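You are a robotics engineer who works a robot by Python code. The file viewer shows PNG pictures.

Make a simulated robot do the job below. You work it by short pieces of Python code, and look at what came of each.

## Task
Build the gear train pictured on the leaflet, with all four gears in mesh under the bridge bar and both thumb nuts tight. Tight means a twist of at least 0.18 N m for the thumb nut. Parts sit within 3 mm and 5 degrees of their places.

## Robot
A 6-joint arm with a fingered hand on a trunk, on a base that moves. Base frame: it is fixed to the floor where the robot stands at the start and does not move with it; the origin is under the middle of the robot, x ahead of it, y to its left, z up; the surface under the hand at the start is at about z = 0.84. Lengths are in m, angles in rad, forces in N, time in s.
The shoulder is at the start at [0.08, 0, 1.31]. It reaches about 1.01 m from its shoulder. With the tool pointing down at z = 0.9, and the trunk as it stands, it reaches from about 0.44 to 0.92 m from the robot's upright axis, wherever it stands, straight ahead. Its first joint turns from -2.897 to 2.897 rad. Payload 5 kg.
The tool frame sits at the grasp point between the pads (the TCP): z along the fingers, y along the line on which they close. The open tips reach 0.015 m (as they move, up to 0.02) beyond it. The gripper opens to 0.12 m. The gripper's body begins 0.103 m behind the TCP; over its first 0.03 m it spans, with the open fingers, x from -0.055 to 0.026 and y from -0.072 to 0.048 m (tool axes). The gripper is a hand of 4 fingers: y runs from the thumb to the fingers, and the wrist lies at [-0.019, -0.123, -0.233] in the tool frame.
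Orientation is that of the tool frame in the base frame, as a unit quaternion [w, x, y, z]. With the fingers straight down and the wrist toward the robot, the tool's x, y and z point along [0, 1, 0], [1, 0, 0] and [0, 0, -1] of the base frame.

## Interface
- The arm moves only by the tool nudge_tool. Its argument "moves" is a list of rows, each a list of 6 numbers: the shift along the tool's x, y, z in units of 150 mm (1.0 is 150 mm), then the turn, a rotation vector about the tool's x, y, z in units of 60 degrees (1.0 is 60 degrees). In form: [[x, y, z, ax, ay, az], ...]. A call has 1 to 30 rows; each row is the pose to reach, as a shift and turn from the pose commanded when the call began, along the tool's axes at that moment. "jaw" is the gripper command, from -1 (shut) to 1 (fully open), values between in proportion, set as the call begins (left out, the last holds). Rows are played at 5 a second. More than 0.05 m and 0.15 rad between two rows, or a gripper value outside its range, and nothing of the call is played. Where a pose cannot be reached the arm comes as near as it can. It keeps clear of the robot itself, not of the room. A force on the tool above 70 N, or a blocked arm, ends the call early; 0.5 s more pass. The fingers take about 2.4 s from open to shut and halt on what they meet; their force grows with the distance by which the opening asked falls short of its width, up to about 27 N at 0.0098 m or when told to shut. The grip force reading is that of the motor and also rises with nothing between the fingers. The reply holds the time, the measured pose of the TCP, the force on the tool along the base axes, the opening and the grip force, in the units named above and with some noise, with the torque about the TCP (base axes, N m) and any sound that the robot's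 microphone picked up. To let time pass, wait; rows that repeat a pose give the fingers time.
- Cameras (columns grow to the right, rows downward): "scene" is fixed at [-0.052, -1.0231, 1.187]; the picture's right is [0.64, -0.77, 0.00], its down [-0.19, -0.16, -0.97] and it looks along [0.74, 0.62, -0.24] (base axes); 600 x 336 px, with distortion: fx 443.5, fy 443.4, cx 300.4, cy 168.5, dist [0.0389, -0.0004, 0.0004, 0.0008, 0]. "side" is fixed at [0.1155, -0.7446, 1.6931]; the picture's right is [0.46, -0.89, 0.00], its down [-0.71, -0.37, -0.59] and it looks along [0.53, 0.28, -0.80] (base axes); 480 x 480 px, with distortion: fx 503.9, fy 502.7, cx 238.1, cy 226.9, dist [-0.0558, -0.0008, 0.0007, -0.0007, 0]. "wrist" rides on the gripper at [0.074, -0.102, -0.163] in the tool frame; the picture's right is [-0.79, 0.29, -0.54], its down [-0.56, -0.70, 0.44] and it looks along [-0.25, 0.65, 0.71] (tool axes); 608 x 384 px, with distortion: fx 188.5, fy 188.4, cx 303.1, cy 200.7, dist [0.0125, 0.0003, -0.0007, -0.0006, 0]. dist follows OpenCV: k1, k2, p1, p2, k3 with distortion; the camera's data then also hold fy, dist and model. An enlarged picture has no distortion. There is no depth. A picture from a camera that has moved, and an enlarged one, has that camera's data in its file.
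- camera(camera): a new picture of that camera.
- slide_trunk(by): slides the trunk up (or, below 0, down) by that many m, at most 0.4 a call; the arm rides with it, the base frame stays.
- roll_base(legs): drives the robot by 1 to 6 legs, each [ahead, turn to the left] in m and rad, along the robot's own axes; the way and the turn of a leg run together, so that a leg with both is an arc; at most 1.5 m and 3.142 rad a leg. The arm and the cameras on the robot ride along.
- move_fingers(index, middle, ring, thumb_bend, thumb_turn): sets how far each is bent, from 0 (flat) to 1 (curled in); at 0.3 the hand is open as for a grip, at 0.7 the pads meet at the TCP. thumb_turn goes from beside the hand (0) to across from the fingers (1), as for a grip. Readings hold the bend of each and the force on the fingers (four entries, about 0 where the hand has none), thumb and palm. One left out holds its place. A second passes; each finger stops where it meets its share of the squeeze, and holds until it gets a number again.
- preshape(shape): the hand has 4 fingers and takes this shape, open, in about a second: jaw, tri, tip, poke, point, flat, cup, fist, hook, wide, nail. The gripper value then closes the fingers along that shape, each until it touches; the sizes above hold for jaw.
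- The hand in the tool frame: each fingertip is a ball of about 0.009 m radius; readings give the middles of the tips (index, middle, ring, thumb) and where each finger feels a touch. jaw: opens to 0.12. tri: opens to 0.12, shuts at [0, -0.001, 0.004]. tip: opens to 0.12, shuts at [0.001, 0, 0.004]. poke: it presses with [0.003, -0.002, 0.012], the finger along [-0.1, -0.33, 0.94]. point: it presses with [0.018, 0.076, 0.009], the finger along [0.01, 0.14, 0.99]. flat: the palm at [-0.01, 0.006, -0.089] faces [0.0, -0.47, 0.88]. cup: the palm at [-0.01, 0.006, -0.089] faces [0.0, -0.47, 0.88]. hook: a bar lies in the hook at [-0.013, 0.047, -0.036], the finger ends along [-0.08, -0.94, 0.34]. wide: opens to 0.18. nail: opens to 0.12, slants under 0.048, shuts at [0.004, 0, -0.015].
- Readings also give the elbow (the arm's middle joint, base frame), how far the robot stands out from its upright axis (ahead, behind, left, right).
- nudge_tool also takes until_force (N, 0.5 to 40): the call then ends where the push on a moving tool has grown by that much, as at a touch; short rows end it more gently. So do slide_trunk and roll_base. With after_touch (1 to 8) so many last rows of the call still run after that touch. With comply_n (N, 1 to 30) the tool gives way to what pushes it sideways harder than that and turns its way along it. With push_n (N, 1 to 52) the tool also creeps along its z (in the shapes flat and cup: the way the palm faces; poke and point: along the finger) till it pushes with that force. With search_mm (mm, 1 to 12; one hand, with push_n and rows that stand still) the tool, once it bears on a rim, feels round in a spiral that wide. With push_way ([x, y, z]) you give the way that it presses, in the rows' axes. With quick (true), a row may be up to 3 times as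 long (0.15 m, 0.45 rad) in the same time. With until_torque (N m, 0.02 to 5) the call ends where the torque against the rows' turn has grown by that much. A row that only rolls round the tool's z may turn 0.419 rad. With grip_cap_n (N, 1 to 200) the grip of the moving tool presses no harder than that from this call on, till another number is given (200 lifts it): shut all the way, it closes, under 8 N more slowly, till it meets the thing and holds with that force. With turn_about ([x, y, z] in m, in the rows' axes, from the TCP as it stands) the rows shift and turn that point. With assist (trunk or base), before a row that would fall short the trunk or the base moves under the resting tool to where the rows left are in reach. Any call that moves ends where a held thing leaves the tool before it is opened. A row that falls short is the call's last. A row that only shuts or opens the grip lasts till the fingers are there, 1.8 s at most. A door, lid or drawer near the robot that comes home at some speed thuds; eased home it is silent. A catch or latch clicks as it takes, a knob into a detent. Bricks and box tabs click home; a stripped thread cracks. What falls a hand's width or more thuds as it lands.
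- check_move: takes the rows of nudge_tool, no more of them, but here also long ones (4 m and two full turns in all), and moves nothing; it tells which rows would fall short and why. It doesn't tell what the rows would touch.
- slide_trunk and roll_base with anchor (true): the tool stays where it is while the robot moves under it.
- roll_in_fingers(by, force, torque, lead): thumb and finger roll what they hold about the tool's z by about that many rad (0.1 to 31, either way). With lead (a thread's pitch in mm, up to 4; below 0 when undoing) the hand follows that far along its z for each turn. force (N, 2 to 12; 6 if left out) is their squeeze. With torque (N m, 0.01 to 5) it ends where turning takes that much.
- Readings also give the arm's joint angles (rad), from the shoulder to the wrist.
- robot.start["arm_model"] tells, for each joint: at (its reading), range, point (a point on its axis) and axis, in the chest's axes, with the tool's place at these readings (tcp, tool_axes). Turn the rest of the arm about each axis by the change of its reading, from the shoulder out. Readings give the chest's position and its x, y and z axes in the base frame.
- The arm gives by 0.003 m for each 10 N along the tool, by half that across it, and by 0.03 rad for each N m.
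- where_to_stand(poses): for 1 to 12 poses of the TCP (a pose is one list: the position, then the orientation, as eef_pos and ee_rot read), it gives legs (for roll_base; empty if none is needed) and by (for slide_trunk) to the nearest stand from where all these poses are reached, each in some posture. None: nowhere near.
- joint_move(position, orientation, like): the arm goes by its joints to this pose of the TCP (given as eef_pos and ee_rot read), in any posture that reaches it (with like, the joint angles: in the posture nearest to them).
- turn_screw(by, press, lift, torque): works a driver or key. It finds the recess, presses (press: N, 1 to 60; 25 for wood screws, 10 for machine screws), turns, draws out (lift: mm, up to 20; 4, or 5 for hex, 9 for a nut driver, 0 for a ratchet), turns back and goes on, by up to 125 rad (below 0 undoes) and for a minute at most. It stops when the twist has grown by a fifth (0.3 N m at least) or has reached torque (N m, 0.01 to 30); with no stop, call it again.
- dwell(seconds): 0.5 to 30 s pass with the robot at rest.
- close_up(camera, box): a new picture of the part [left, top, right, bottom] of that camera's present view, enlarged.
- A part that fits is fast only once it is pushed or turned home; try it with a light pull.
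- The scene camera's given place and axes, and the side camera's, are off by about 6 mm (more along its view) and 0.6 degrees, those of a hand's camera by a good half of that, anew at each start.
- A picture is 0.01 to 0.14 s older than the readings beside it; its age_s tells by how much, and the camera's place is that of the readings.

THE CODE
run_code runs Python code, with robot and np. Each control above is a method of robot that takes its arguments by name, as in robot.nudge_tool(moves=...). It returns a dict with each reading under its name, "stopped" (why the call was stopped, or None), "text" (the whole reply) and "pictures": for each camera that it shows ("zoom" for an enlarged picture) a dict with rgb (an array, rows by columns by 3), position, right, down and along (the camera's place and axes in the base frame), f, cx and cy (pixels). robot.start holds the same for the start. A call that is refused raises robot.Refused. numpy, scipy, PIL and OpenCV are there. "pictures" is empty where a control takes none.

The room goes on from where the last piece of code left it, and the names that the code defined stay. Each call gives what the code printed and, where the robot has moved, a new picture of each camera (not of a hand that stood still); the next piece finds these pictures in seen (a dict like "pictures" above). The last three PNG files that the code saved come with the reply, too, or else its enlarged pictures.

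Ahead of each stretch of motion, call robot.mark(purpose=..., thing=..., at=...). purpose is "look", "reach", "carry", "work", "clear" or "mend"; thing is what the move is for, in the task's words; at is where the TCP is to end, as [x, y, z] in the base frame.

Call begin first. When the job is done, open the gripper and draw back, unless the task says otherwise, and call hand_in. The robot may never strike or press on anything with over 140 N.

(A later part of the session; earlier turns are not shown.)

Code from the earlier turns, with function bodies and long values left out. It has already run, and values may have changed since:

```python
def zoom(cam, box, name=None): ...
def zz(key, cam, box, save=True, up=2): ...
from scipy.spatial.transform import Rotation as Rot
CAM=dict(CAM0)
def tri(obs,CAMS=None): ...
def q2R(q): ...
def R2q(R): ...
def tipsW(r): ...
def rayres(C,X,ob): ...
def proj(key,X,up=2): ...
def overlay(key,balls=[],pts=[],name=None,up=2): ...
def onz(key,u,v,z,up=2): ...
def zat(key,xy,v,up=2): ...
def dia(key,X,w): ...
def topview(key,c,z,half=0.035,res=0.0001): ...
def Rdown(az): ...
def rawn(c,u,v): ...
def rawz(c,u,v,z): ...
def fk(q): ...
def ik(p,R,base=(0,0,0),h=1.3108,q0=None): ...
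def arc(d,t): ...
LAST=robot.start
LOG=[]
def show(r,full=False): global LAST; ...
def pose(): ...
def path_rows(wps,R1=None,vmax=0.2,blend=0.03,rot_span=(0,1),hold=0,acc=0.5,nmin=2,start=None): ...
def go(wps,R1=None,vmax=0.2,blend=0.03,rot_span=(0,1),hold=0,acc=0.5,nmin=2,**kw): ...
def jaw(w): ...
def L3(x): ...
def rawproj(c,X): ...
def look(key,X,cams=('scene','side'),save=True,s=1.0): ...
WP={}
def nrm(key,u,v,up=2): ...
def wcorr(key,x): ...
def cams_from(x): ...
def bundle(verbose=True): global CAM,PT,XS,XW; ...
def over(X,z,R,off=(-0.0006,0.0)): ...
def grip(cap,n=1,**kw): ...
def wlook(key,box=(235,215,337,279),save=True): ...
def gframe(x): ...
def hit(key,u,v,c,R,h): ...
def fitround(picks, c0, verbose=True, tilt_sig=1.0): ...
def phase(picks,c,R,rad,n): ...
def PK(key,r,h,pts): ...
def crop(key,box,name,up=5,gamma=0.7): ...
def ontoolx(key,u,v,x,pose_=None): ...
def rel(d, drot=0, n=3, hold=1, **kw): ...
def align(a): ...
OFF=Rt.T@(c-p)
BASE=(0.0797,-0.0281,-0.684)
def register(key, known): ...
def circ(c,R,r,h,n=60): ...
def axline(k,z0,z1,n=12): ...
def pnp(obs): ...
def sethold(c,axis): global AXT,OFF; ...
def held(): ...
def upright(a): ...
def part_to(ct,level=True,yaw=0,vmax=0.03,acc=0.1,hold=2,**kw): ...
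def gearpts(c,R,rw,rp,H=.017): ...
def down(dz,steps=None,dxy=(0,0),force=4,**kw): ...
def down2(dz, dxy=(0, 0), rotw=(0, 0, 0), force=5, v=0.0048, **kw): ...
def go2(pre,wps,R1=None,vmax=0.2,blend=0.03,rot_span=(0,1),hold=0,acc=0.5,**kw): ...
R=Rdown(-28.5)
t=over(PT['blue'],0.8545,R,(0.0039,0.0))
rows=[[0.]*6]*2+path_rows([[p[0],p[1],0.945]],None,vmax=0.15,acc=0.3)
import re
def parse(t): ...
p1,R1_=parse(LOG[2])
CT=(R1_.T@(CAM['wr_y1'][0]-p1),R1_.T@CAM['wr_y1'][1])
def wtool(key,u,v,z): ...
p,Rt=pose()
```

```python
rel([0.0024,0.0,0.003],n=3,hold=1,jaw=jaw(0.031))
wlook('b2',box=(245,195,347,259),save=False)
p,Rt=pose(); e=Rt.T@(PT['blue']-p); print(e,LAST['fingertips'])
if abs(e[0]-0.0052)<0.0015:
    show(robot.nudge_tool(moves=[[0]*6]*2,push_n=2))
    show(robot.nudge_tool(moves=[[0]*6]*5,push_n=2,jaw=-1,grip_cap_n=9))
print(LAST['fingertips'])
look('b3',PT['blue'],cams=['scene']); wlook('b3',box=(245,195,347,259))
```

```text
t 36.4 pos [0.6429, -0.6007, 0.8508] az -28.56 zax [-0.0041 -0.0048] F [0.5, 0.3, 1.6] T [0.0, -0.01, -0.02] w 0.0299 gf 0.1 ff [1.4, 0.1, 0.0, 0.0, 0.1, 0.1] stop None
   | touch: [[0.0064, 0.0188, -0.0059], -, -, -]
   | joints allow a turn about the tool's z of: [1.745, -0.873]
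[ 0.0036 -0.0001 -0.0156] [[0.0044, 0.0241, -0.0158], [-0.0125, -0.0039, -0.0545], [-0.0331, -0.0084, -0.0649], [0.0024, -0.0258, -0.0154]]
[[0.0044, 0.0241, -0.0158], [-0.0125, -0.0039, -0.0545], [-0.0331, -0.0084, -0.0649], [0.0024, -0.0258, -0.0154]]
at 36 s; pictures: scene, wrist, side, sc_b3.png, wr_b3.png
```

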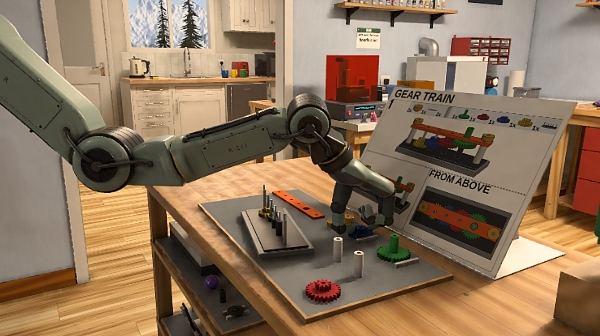

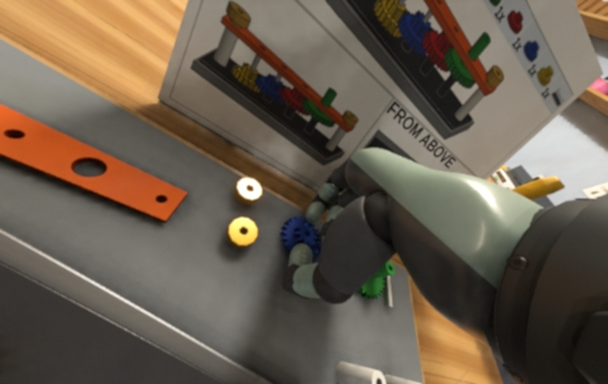

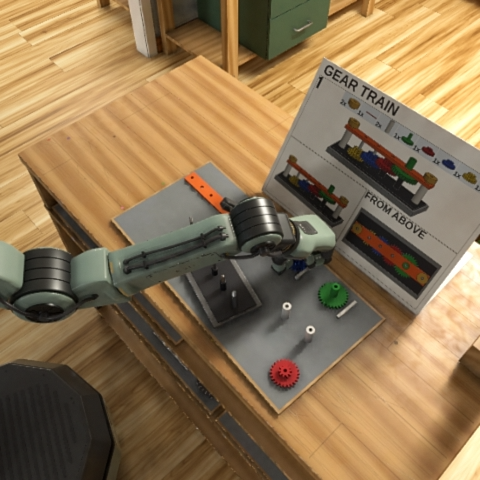

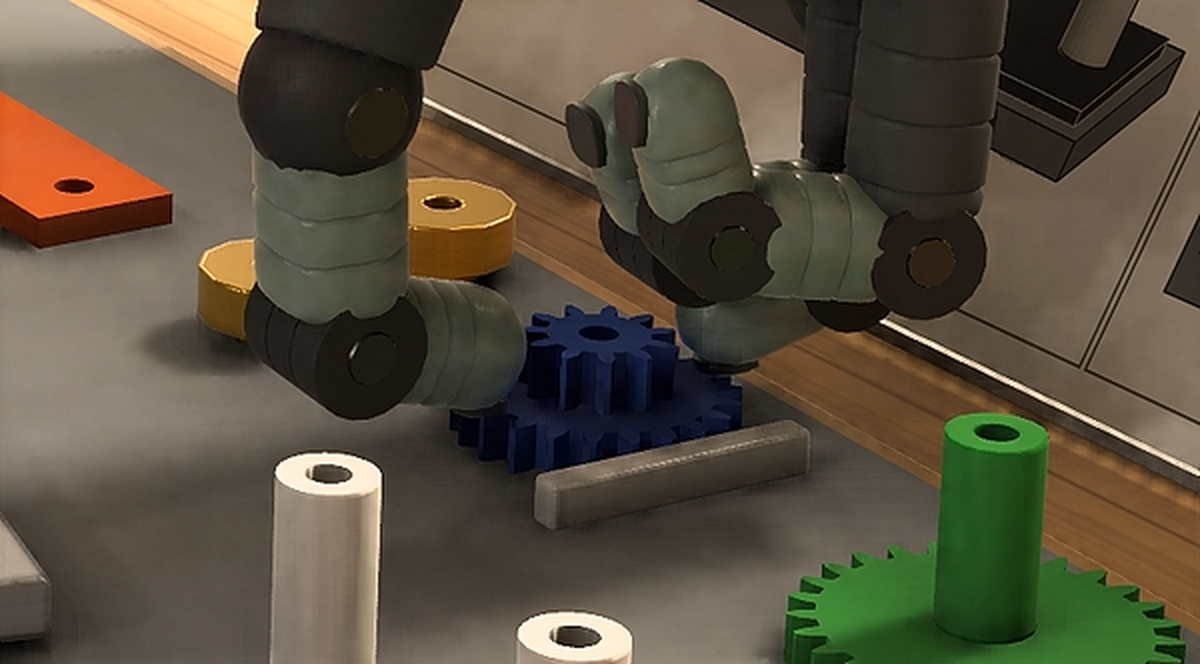

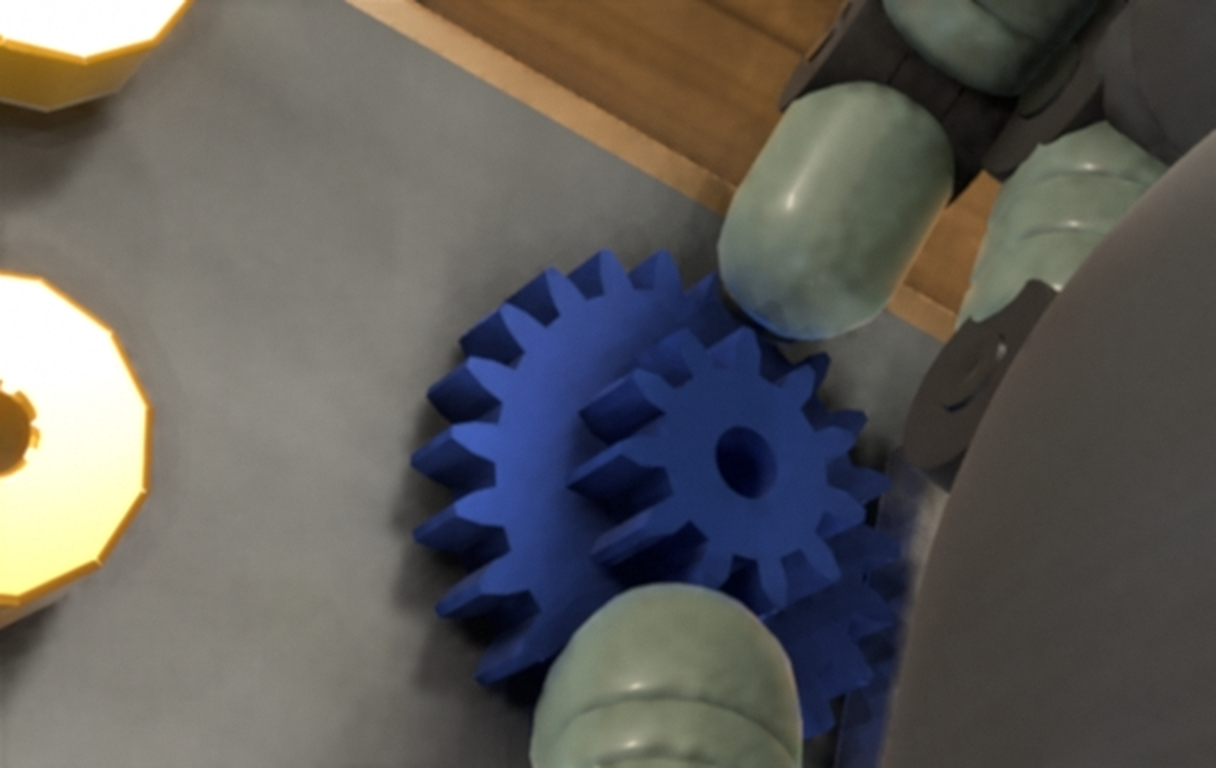

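```python
print(wtool('wr_b3',746,462,-0.0156))
show(robot.nudge_tool(moves=[[0]*6]*5,push_n=2,jaw=-1,grip_cap_n=9))
print(LAST['fingertips'])
robot.mark(purpose='carry',thing='blue gear',at=L3([0.554,-0.446,0.877]))
if min(LAST['finger forces'][0],LAST['finger forces'][4])>4:
    rel([0,0,-0.02],n=4,hold=0)
print(LAST['fingertips'])
look('b4',PT['blue']+[0,0,.015],cams=['scene']); wlook('b4',box=(245,195,347,259))
```

```text
[ 0.0025 -0.0004 -0.0156]
t 38.4 pos [0.6434, -0.5991, 0.8519] az -28.66 zax [0.0017 0.001 ] F [0.3, 0.5, 2.8] T [-0.02, 0.0, -0.01] w 0.0208 gf 8.9 ff [7.3, 0.1, 0.1, 0.0, 7.5, 0.1] stop None
   | mean force: [0.23, 0.05, 1.88]
   | touch: [[0.0012, 0.0123, -0.009], -, -, [0.0002, -0.0135, -0.0101]]
   | joints allow a turn about the tool's z of: [1.745, -0.873]
[[0.003, 0.0188, -0.0153], [-0.0112, -0.0031, -0.0688], [-0.0329, -0.0068, -0.0771], [0.0025, -0.0207, -0.0169]]
t 39.7 pos [0.6423, -0.6014, 0.8692] az -28.66 zax [0.0017 0.001 ] F [-0.4, 0.1, 0.0] T [0.04, -0.01, -0.01] w 0.0209 gf 9.0 ff [6.5, 0.1, 0.0, 0.0, 6.5, 0.0] stop None
   | touch: [[0.0004, 0.0116, -0.0088], -, -, [-0.0002, -0.0132, -0.0101]]
   | joints allow a turn about the tool's z of: [1.92, -0.873]
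[[0.003, 0.0188, -0.0153], [-0.0112, -0.0031, -0.0688], [-0.0326, -0.0052, -0.0785], [0.0025, -0.0207, -0.0169]]
at 40 s; pictures: scene, wrist, side, sc_b4.png, wr_b4.png
```

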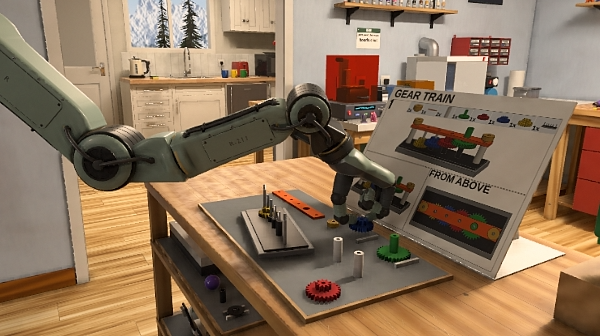

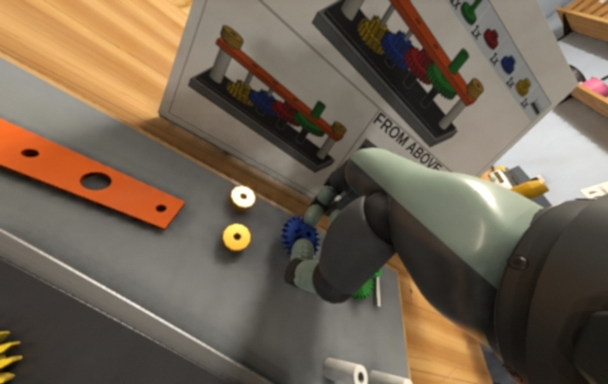

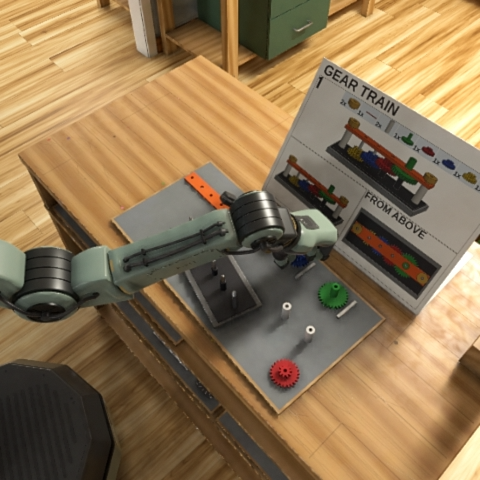

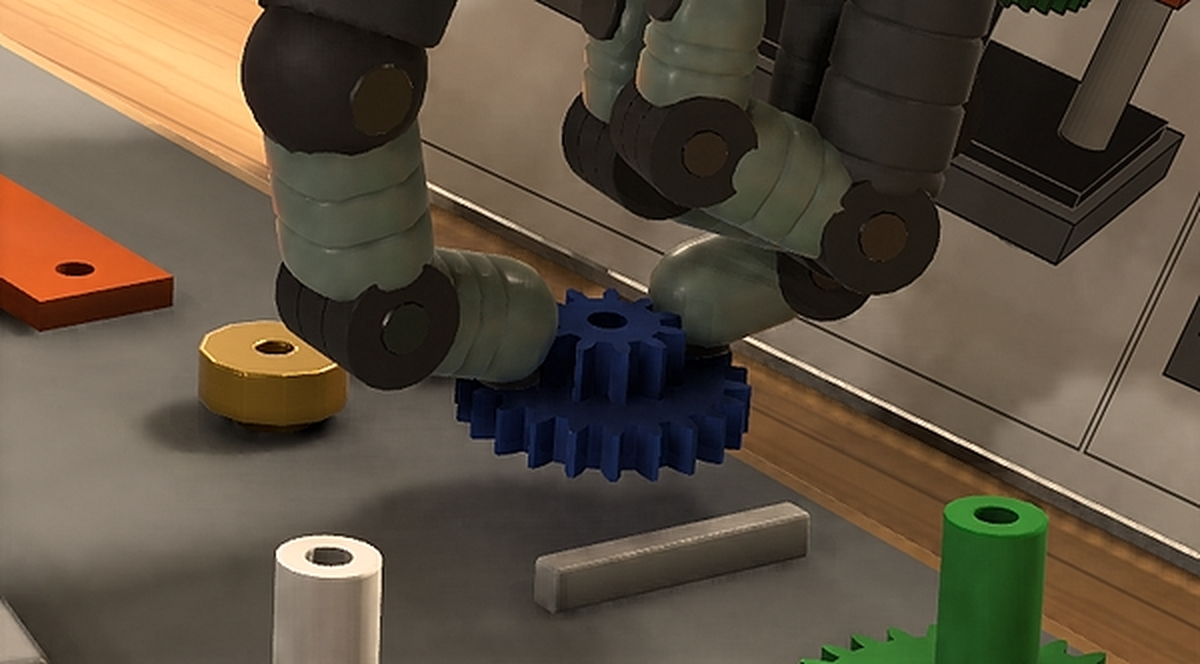

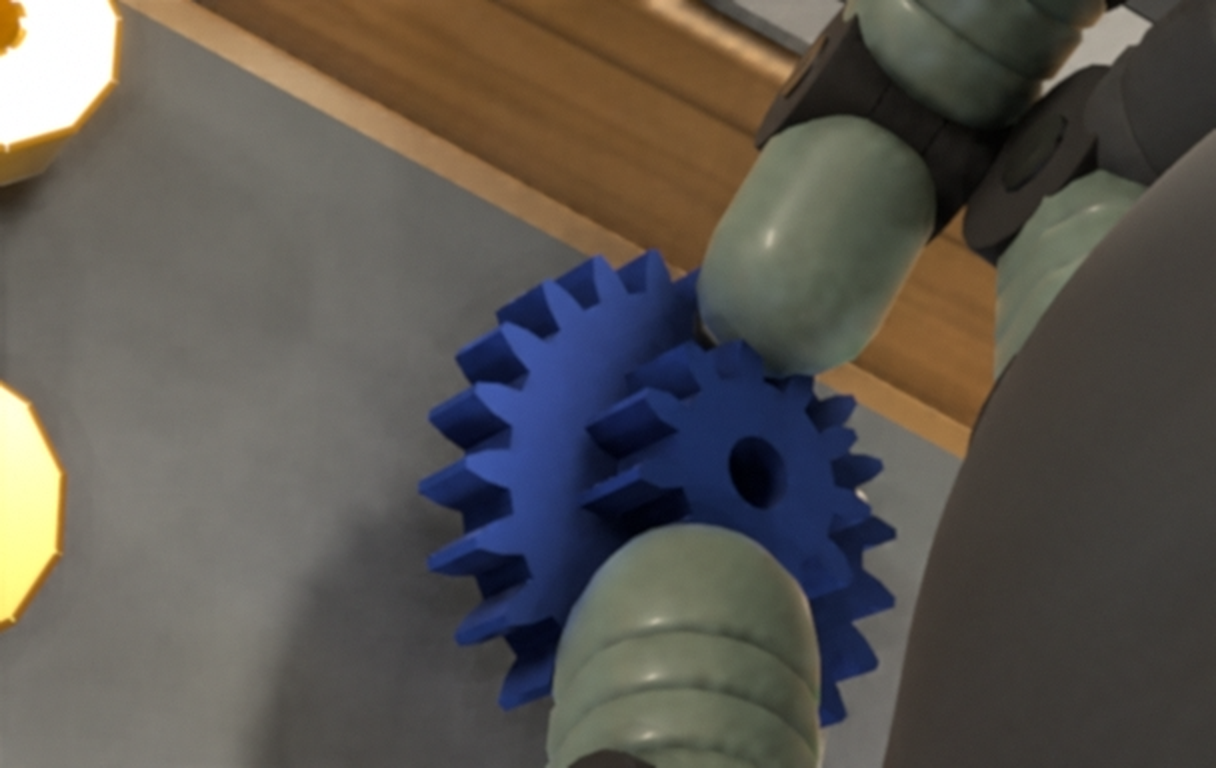

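```python
register('wr_b4',[(PT['nut2'],(0,22))]) if False else None
def usetool(key):
    p,Rt=pose(); nrm(key,0,0); CAM[key]=(p+Rt@CT[0],Rt@CT[1])
usetool('wr_b4')
pk=PK('wr_b4',0,.017,[(757,472)])+PK('sc_b4',0,.017,[(607,319.5)])+PK('wr_b4',.013,.017,[(646,391),(637,470),(854,436),(870,510)])\
 +PK('wr_b4',.024,.008,[(654,251),(598,257),(546,282),(503,325),(474,387),(466,461),(853,399),(881,464),(894,533),(892,603),(877,666)])+PK('wr_b4',.024,0,[(498,314),(456,357),(429,417),(419,487),(428,565),(456,639),(501,705)])\
 +PK('sc_b4',.024,0,[(613,482),(573,478),(652,481),(531,468),(690,475),(497,455),(720,463),(739,448),(472,437)])
c,Rg=fitround(pk,PT['blue']+[0,0,.0]); print(phase(pk,c,Rg,.013,11),phase(pk,c,Rg,.024,22))
sethold(c,Rg[:,2]); PHW=phase(pk,c,Rg,.024,22)[0]
look('yy',PT['ax1']+[0,0,-.03],cams=['scene'],save=False); crop('sc_yy',(440,220,760,440),'c1.png',up=7,gamma=0.6)
```

```text
bottom centre [ 0.6427 -0.599   0.8677] axis [-0.0461 -0.0705  0.9964] tilt deg 4.83 rms 0.28
 in tool [ 0.0023 -0.0008  0.0015] [-0.0822 -0.0056 -0.9966]
(np.float64(-3.737334804402108), np.float64(0.9128377055175675)) (np.float64(4.5194240158040335), np.float64(0.9365396561129633))
at 40 s; pictures: c1.png
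```

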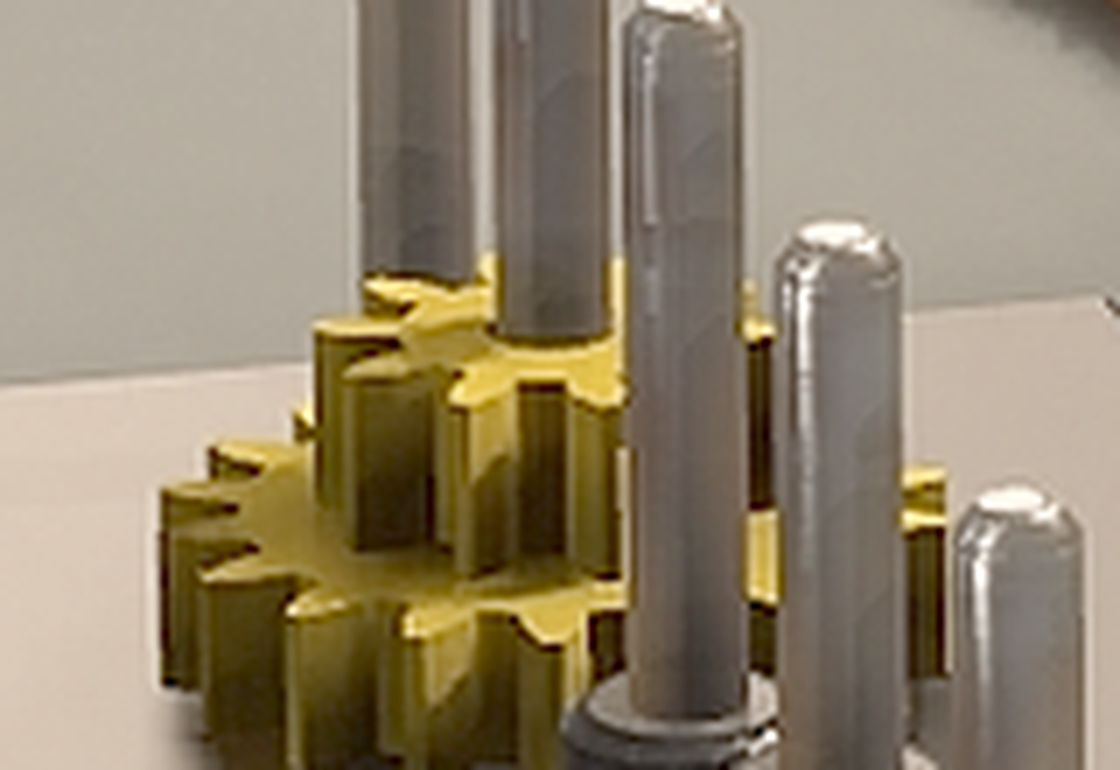

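```python
def phase_at(key,pts,cxy,z,n):
    P=np.array([onz(key,u,v,z)-np.r_[cxy[:2],z] for u,v in pts]); a=np.arctan2(P[:,1],P[:,0]); zc=np.mean(np.exp(1j*n*a))
    print('  r',np.round(np.hypot(P[:,0],P[:,1])*1000,1),'ang',np.round(np.degrees(a),1)); return np.degrees(np.angle(zc))/n
PH1=phase_at('sc_yy',[(570.9,335.1),(613.1,336),(539.4,326.9),(530.3,314)],PT['ax1'],0.883,10); print(PH1)
PHI=np.degrees(np.arctan2(*(PT['postB']-PT['postA'])[[1,0]]))
def mesh_yaw(ph_p,n_p,ph_w,n_w,want=0):
    pw=360/n_w; d1=(ph_p-PHI)/(360/n_p); need=(0.5-d1)*pw+PHI+180
    return (need-ph_w-want+pw/2)%pw-pw/2+want
yaw=mesh_yaw(PH1,10,PHW,22,want=-6); print('yaw',yaw)
def carry(ct,yaw,zc,vmax=0.16,acc=0.25,blend=[0.05,0.025],hold=2):
    p,Rt=pose(); c,a=held()
    R1=Rot.from_euler('z',yaw,degrees=True).as_matrix()@upright(a)@Rt
    tgt=np.array(ct)-R1@OFF
    r=go([[p[0],p[1],zc],[tgt[0],tgt[1],zc],tgt],R1,blend=blend,rot_span=(0.15,0.85),hold=hold,acc=acc,vmax=vmax)
    c,a=held(); print('   part error mm',np.round((c-ct)*1000,2),'axis',a); return r
carry(PT['ax2']+[0,0,0.004],yaw,0.945)
print(LAST['fingertips'])
look('b5',PT['ax2']+[0,0,.0]); wlook('b5',box=(240,205,342,269))
```

```text
r [10.  10.  11.  12.1] ang [-164.5 -121.6  156.5  121.6]
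15.701612894319016
yaw -5.08511081017677
t 42.5 pos [0.5565, -0.4429, 0.9189] az -33.66 zax [-0.0544 -0.0677] F [0.5, 0.6, -0.2] T [0.0, 0.01, -0.02] w 0.0209 gf 9.0 ff [6.3, 0.1, 0.1, 0.0, 6.5, 0.0] stop None
   | mean force: [0.19, 0.21, 0.0]
   | touch: [[0.0016, 0.0116, -0.0086], -, -, [0.0011, -0.0134, -0.0099]]
   | joints allow a turn about the tool's z of: [1.222, -1.047]
   part error mm [0.49 1.77 2.4 ] axis [0.0042 0.0023 1.    ]
[[0.003, 0.0188, -0.0153], [-0.0112, -0.0031, -0.0688], [-0.0326, -0.0052, -0.0785], [0.0025, -0.0207, -0.0169]]
at 43 s; pictures: scene, wrist, side, sc_b5.png, sd_b5.png, wr_b5.png
```

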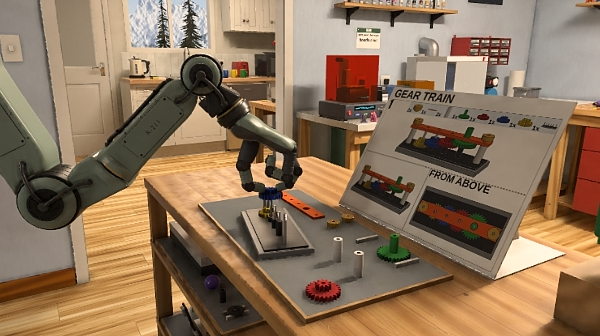

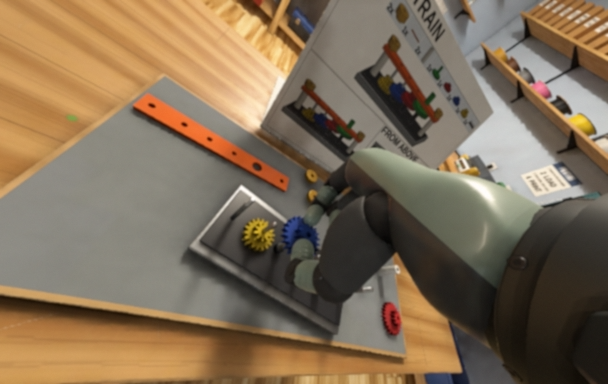

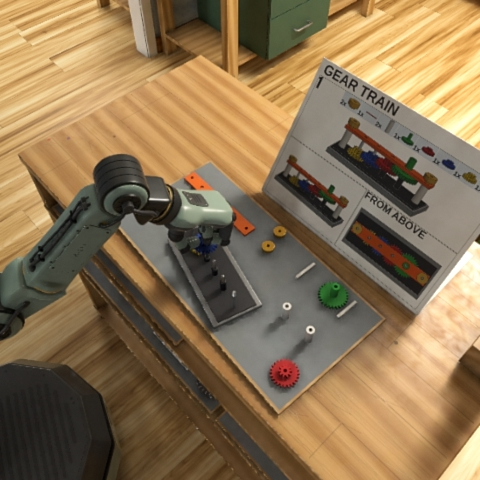

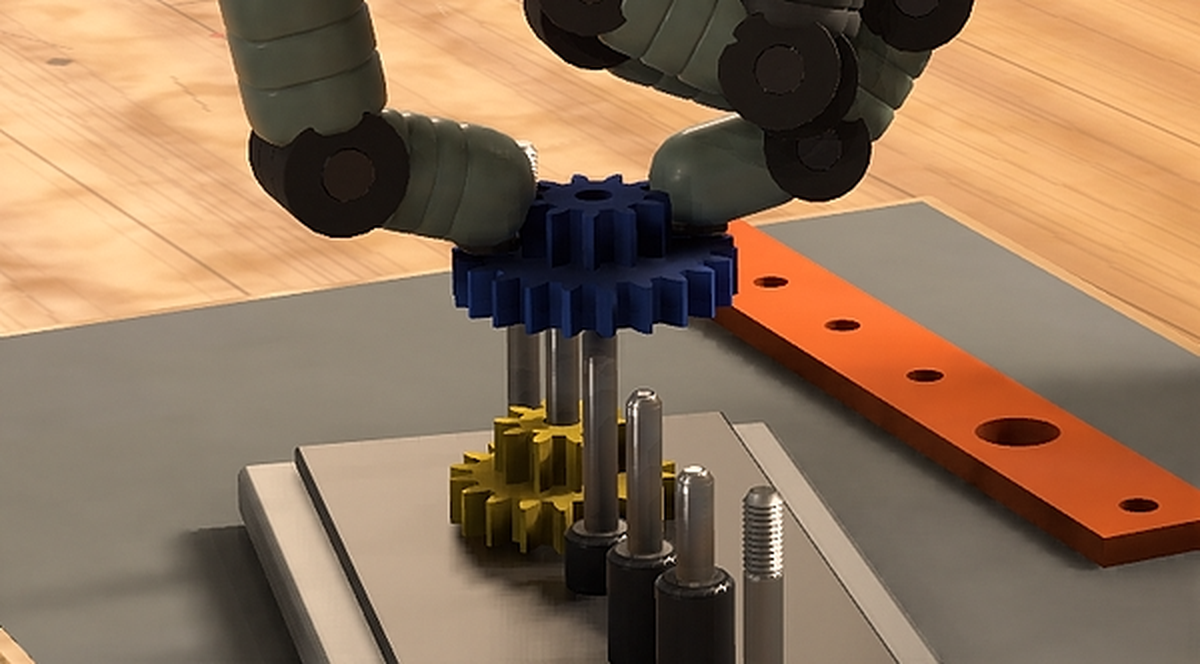

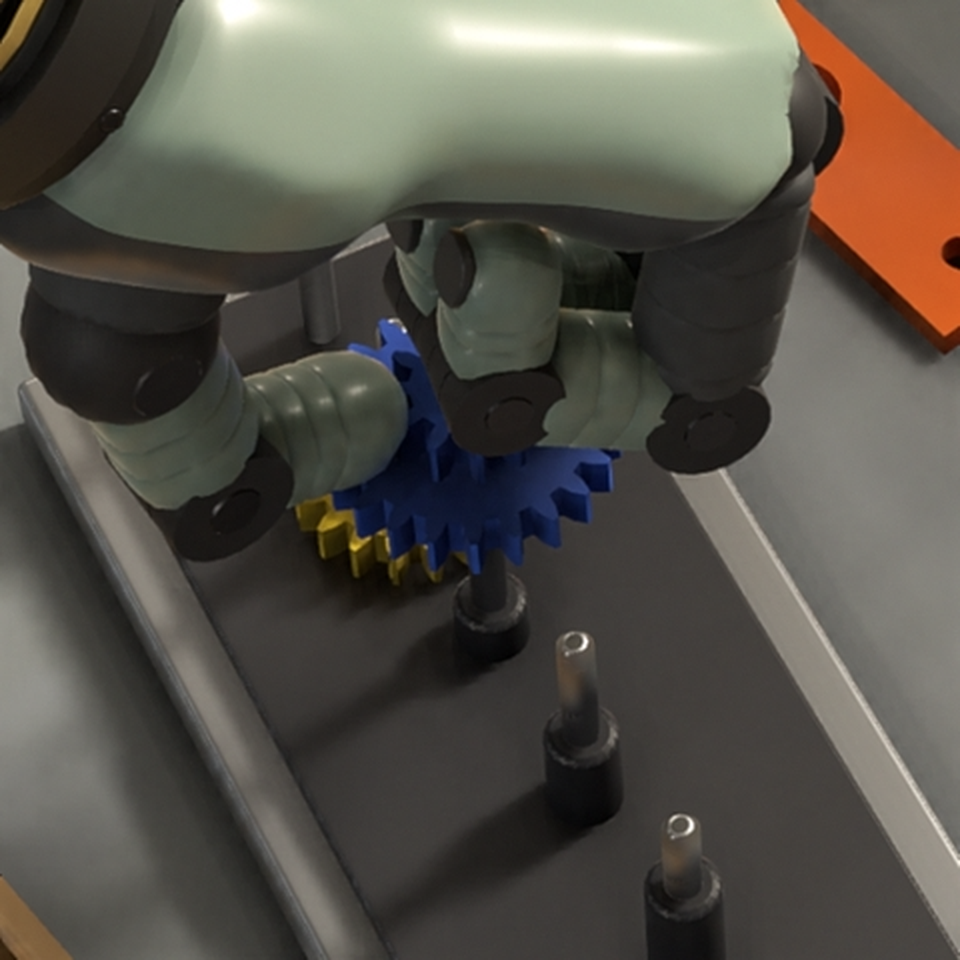

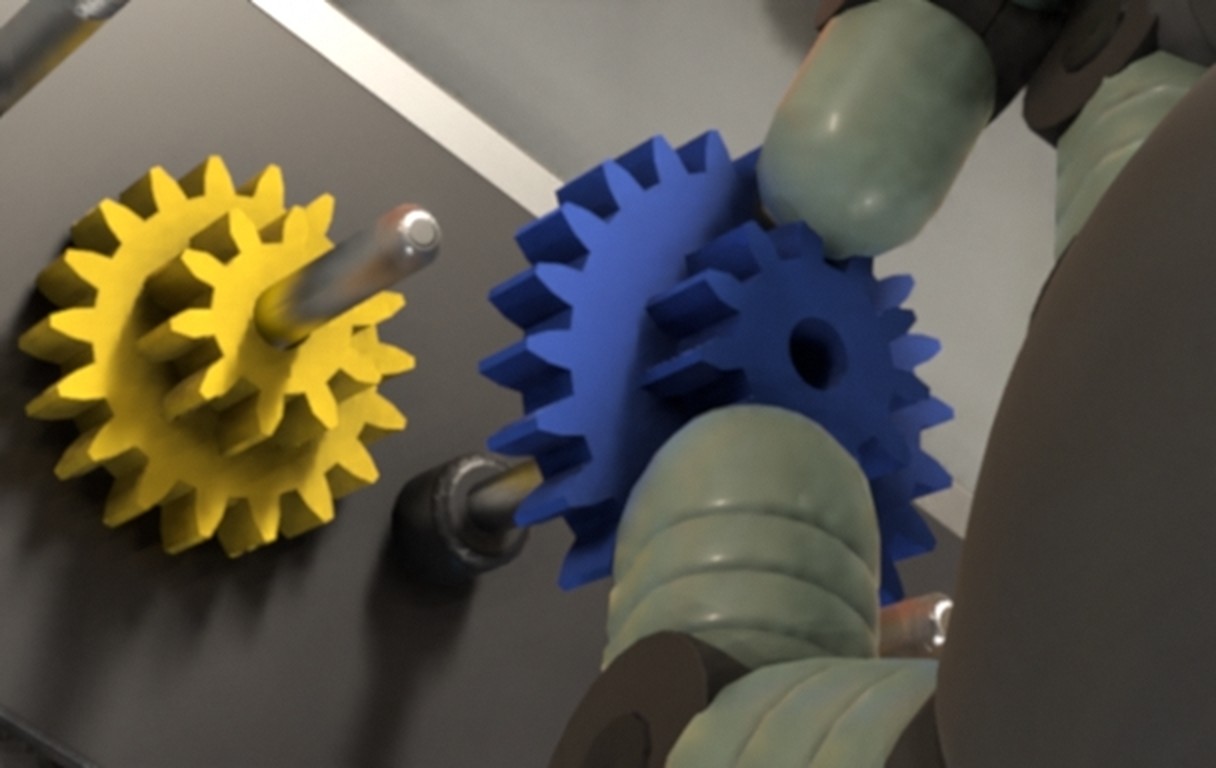

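```python
register('wr_b5',[(PT['ax1'],(422,232)),(np.r_[PT['ax2'][:2],0.875],(487,512))])
pk=PK('wr_b5',0,.017,[(817,353)])+PK('sc_b5',0,.017,[(594,194.5)])+PK('wr_b5',.013,.017,[(706,272),(697,351),(914,316)])\
 +PK('wr_b5',.024,.008,[(713,131),(658,137),(606,162),(563,205),(534,267),(526,341),(911,279),(939,344),(953,413),(951,482)])+PK('wr_b5',.024,0,[(557,194),(516,237),(489,297),(479,367),(488,444),(516,519),(561,585)])\
 +PK('sc_b5',.024,0,[(607,338),(568,337),(646,335),(529,334),(682,327),(495,327),(712,318),(470,317),(731,306)])+PK('sd_b5',.024,0,[(475,574),(433,570),(518,567),(558,547),(392,558),(590,521),(611,490),(360,534)])
c,Rg=fitround(pk,PT['ax2']+[0,0,.005]); PHW=phase(pk,c,Rg,.024,22); print(PHW,'error',(c-PT['ax2'])*1000)
c3,Rg3=fitround([q for q in pk if not q[0].startswith('wr')],PT['ax2']+[0,0,.005],tilt_sig=0.02);print('error fixed',(c3-PT['ax2'])*1000)
PH1=phase_at('wr_b5',[(234,210),(183,254),(170,322),(205,396),(267,434),(331,426),(402,298),(298,207)],PT['ax1'],0.883,10); print(PH1)
print('yaw',mesh_yaw(PH1,10,PHW[0],22))
```

```text
reg [ 0.6541 -0.6716 -0.0261] [ 0.24  0.08 -0.23 -0.1 ]
bottom centre [ 0.5573 -0.4404  0.9163] axis [ 0.0206 -0.0113  0.9997] tilt deg 1.35 rms 0.26
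 in tool [ 0.0028 -0.0007  0.0024] [-0.0844  0.0156 -0.9963]
(np.float64(0.17262952798640144), np.float64(0.9026945090222622)) error [0.8025 2.0384 5.4428]
bottom centre [ 0.5579 -0.4405  0.9164] axis [-0.0091 -0.004   1.    ] tilt deg 0.57 rms 0.13
 in tool [ 0.0029 -0.0001  0.0022] [-0.0948 -0.0131 -0.9954]
error fixed [1.3603 1.8809 5.5933]
  r [11.6 11.4 11.4 11.2 11.4 11.5 14.2 12. ] ang [  19.1   56.3   91.8  131.7  168.4 -156.6  -80.6  -15.5]
-13.72888088850451
yaw -3.7244555119848055
at 43 s; pictures: none, as the robot has not moved
```

```python
sethold((c+c3)/2,[0.008,-0.008,1])
part_to(PT['ax2']+[0,0,0.001],yaw=mesh_yaw(21.3,10,PHW[0],22),hold=1)
c,a=held(); e=(PT['ax2']-c)[:2]
if np.linalg.norm(e)<0.0016:
    down2(c[2]-0.8745,dxy=e*0.6,force=6)
look('b6',PT['ax2']+[0,0,-.02]); wlook('b6',box=(240,205,342,269))
```

```text
t 43.6 pos [0.5545, -0.4443, 0.9135] az -36.87 zax [-0.05   -0.0697] F [0.1, 0.0, -0.7] T [0.03, -0.01, -0.01] w 0.0209 gf 9.1 ff [6.4, 0.0, 0.1, 0.0, 6.4, 0.0] stop None
   | touch: [[0.002, 0.0123, -0.0085], -, -, [0.001, -0.0125, -0.0105]]
   | joints allow a turn about the tool's z of: [1.222, -1.047]
   part error mm [-0.76  0.48 -0.88] axis [-0.0006 -0.0033  1.    ]
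t 46.2 pos [0.5554, -0.4445, 0.8773] az -36.87 zax [-0.05   -0.0697] F [-0.6, 0.1, 2.4] T [-0.02, 0.01, 0.03] w 0.0209 gf 8.9 ff [6.8, 0.0, 0.2, 0.1, 7.3, 0.0] stop None
   | touch: [[0.0012, 0.0123, -0.0088], -, -, [-0.0003, -0.0127, -0.0102]]
   | joints allow a turn about the tool's z of: [1.396, -1.222]
   part at (array([ 0.5567, -0.4421,  0.8747]), array([-0.0006, -0.0033,  1.    ]))
at 46 s; pictures: scene, wrist, side, sc_b6.png, sd_b6.png, wr_b6.png
```

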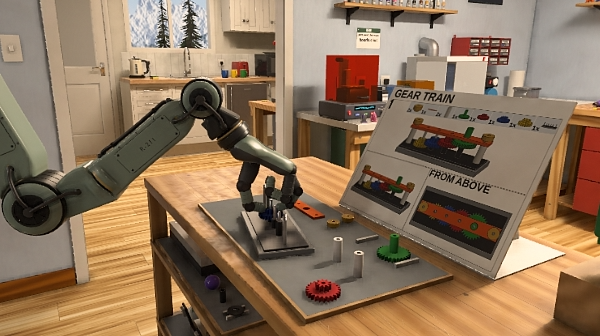

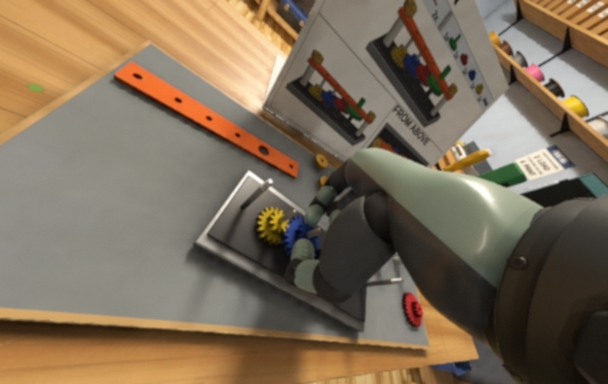

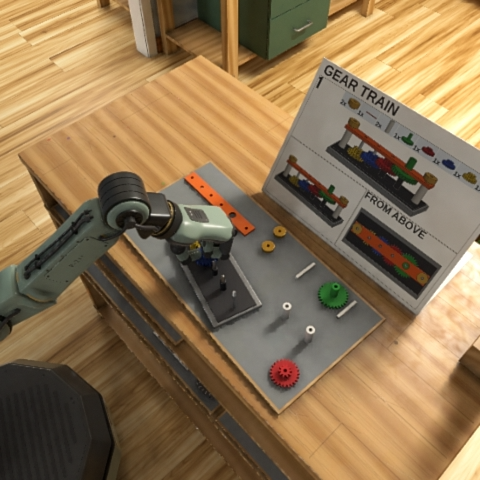

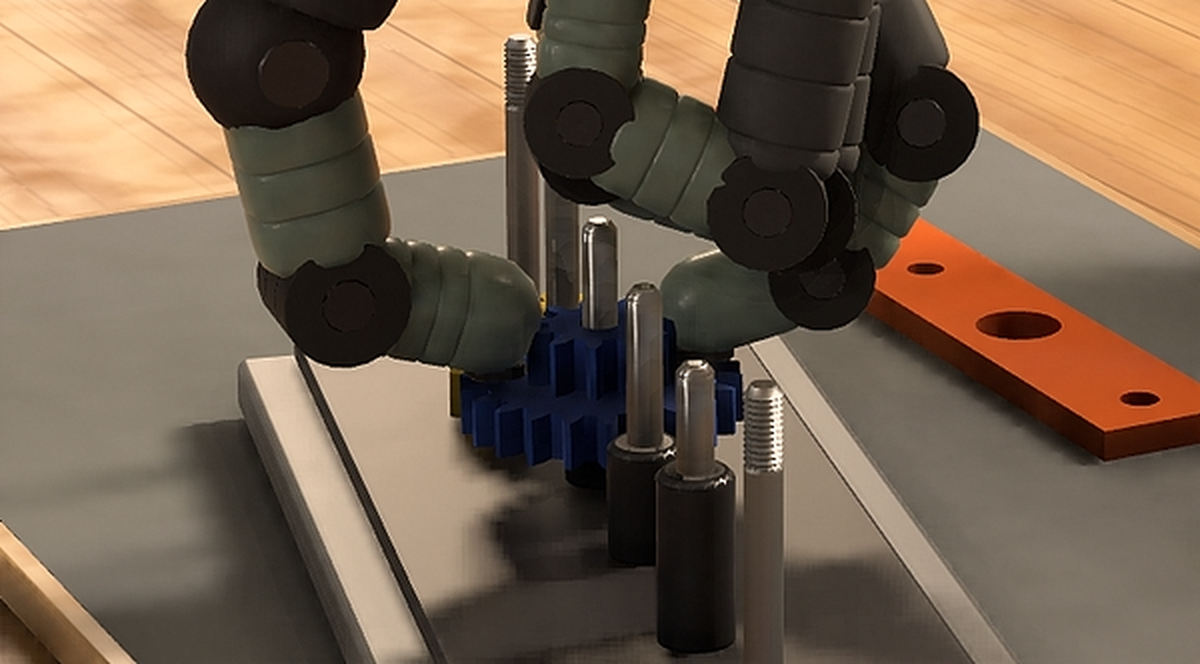

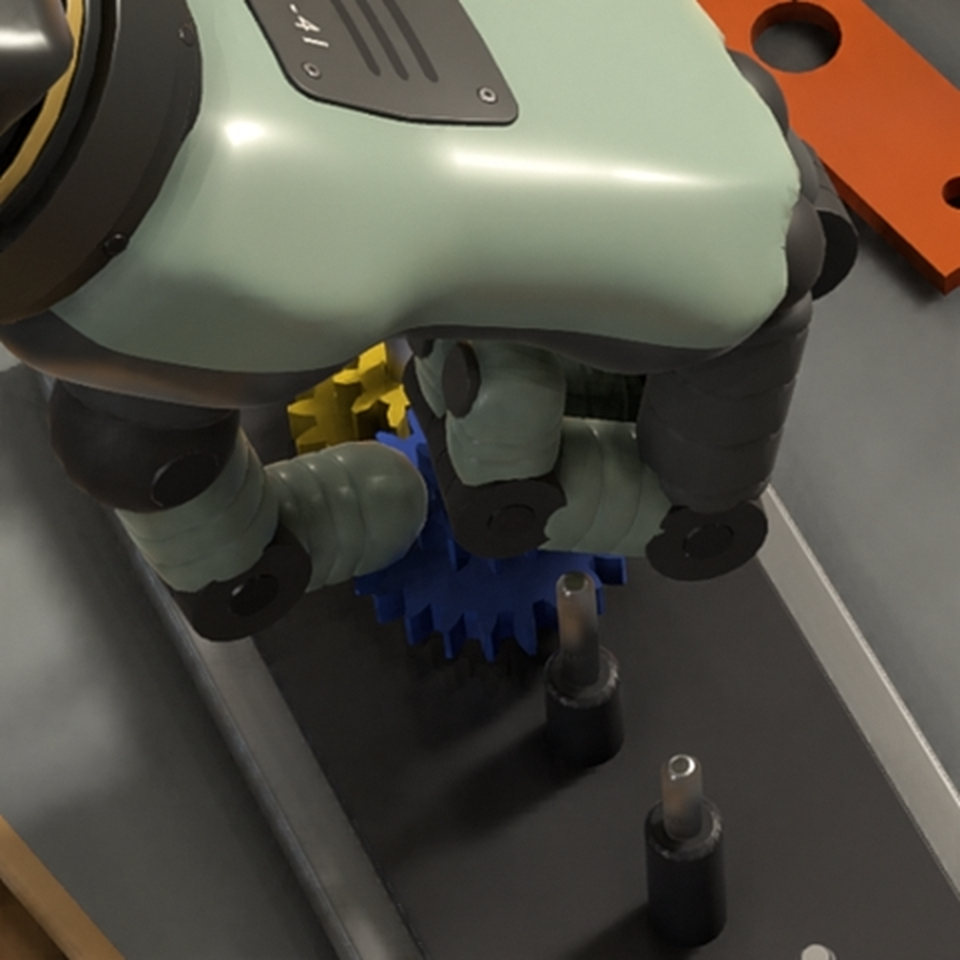

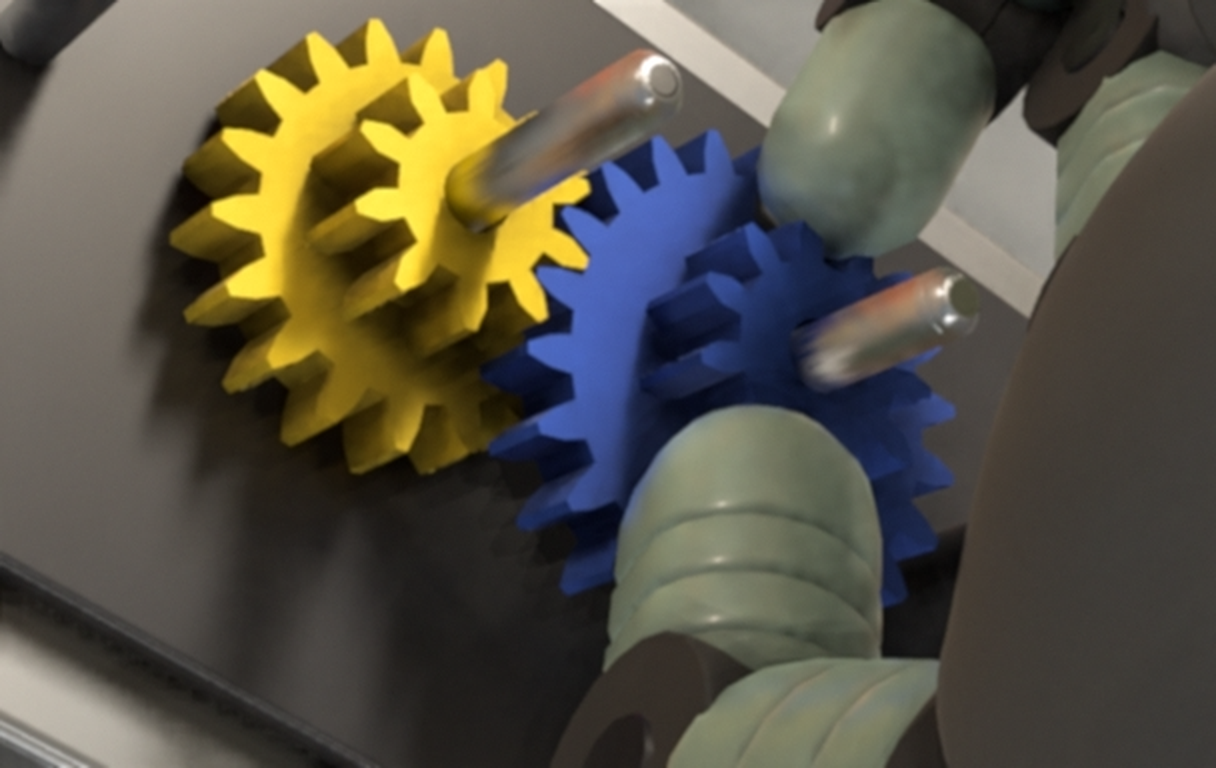

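```python
def release(thing,w,n=2):
    robot.mark(purpose='clear',thing=thing,at=L3(pose()[0]))
    return show(robot.nudge_tool(moves=[[0.]*6]*n,jaw=jaw(w)))
def reach(thing,t,R,zc,hold=2,vmax=0.2,blend=[0.03,0.06],**kw):
    p,Rt=pose(); robot.mark(purpose='reach',thing=thing,at=L3(t))
    return go([[p[0],p[1],zc],[t[0],t[1],zc],t],R,blend=blend,rot_span=(0.15,0.8),hold=hold,acc=0.25,vmax=vmax,**kw)
R=Rdown(-46.5); t=over(PT['red'],0.8545,R,(0.0039,0.0))
print(ik(t,R,BASE))
release('blue gear',0.034)
reach('red gear',t,R,0.955)
p,Rt=pose(); e=Rt.T@(PT['red']-p); print(LAST['fingertips'],e)
look('r1',PT['red'],cams=['scene']); wlook('r1',box=(245,195,347,259)); look('r1b',PT['ax2']+[0,0,-.02],cams=['side'])
```

```text
(array([ 0.5529,  0.4986,  0.    ,  1.53  ,  0.2535, -1.4318, -0.383 ]), np.float64(5.670134194223737e-10), [array([ 0.1417, -0.0785,  1.4159]), array([ 0.1417, -0.0785,  1.3109]), array([ 0.1608, -0.1337,  1.2036]), array([ 0.2167, -0.2946,  0.9719]), array([ 0.2542, -0.403 ,  0.9853]), array([ 0.3222, -0.5987,  1.0875]), array([ 0.3512, -0.6293,  1.0316])])
t 47.9 pos [0.5558, -0.4441, 0.8772] az -36.87 zax [-0.05   -0.0697] F [0.7, -0.8, -0.2] T [0.0, 0.0, 0.01] w 0.0358 gf 0.0 ff [1.5, 0.0, 0.1, 0.0, 0.0, 0.1] stop None
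   | mean force: [-0.15, -0.25, 1.08]
   | touch: [[0.0016, 0.022, -0.0062], -, -, -]
   | joints allow a turn about the tool's z of: [1.396, -1.222]
t 51.5 pos [0.4193, -0.6753, 0.8539] az -46.57 zax [-0.0004 -0.0045] F [-0.3, -0.4, -0.8] T [0.0, 0.03, 0.01] w 0.0342 gf 0.0 ff [0.1, 0.0, 0.1, 0.0, 0.0, 0.0] stop None
   | mean force: [0.04, 0.15, -0.5]
   | joints allow a turn about the tool's z of: [2.443, -1.396]
[[0.0039, 0.0272, -0.0141], [-0.0113, -0.0047, -0.057], [-0.0331, -0.0079, -0.0657], [0.0027, -0.0265, -0.0168]] [ 0.0056  0.0006 -0.0126]
at 52 s; pictures: scene, wrist, side, sc_r1.png, wr_r1.png, sd_r1b.png
```

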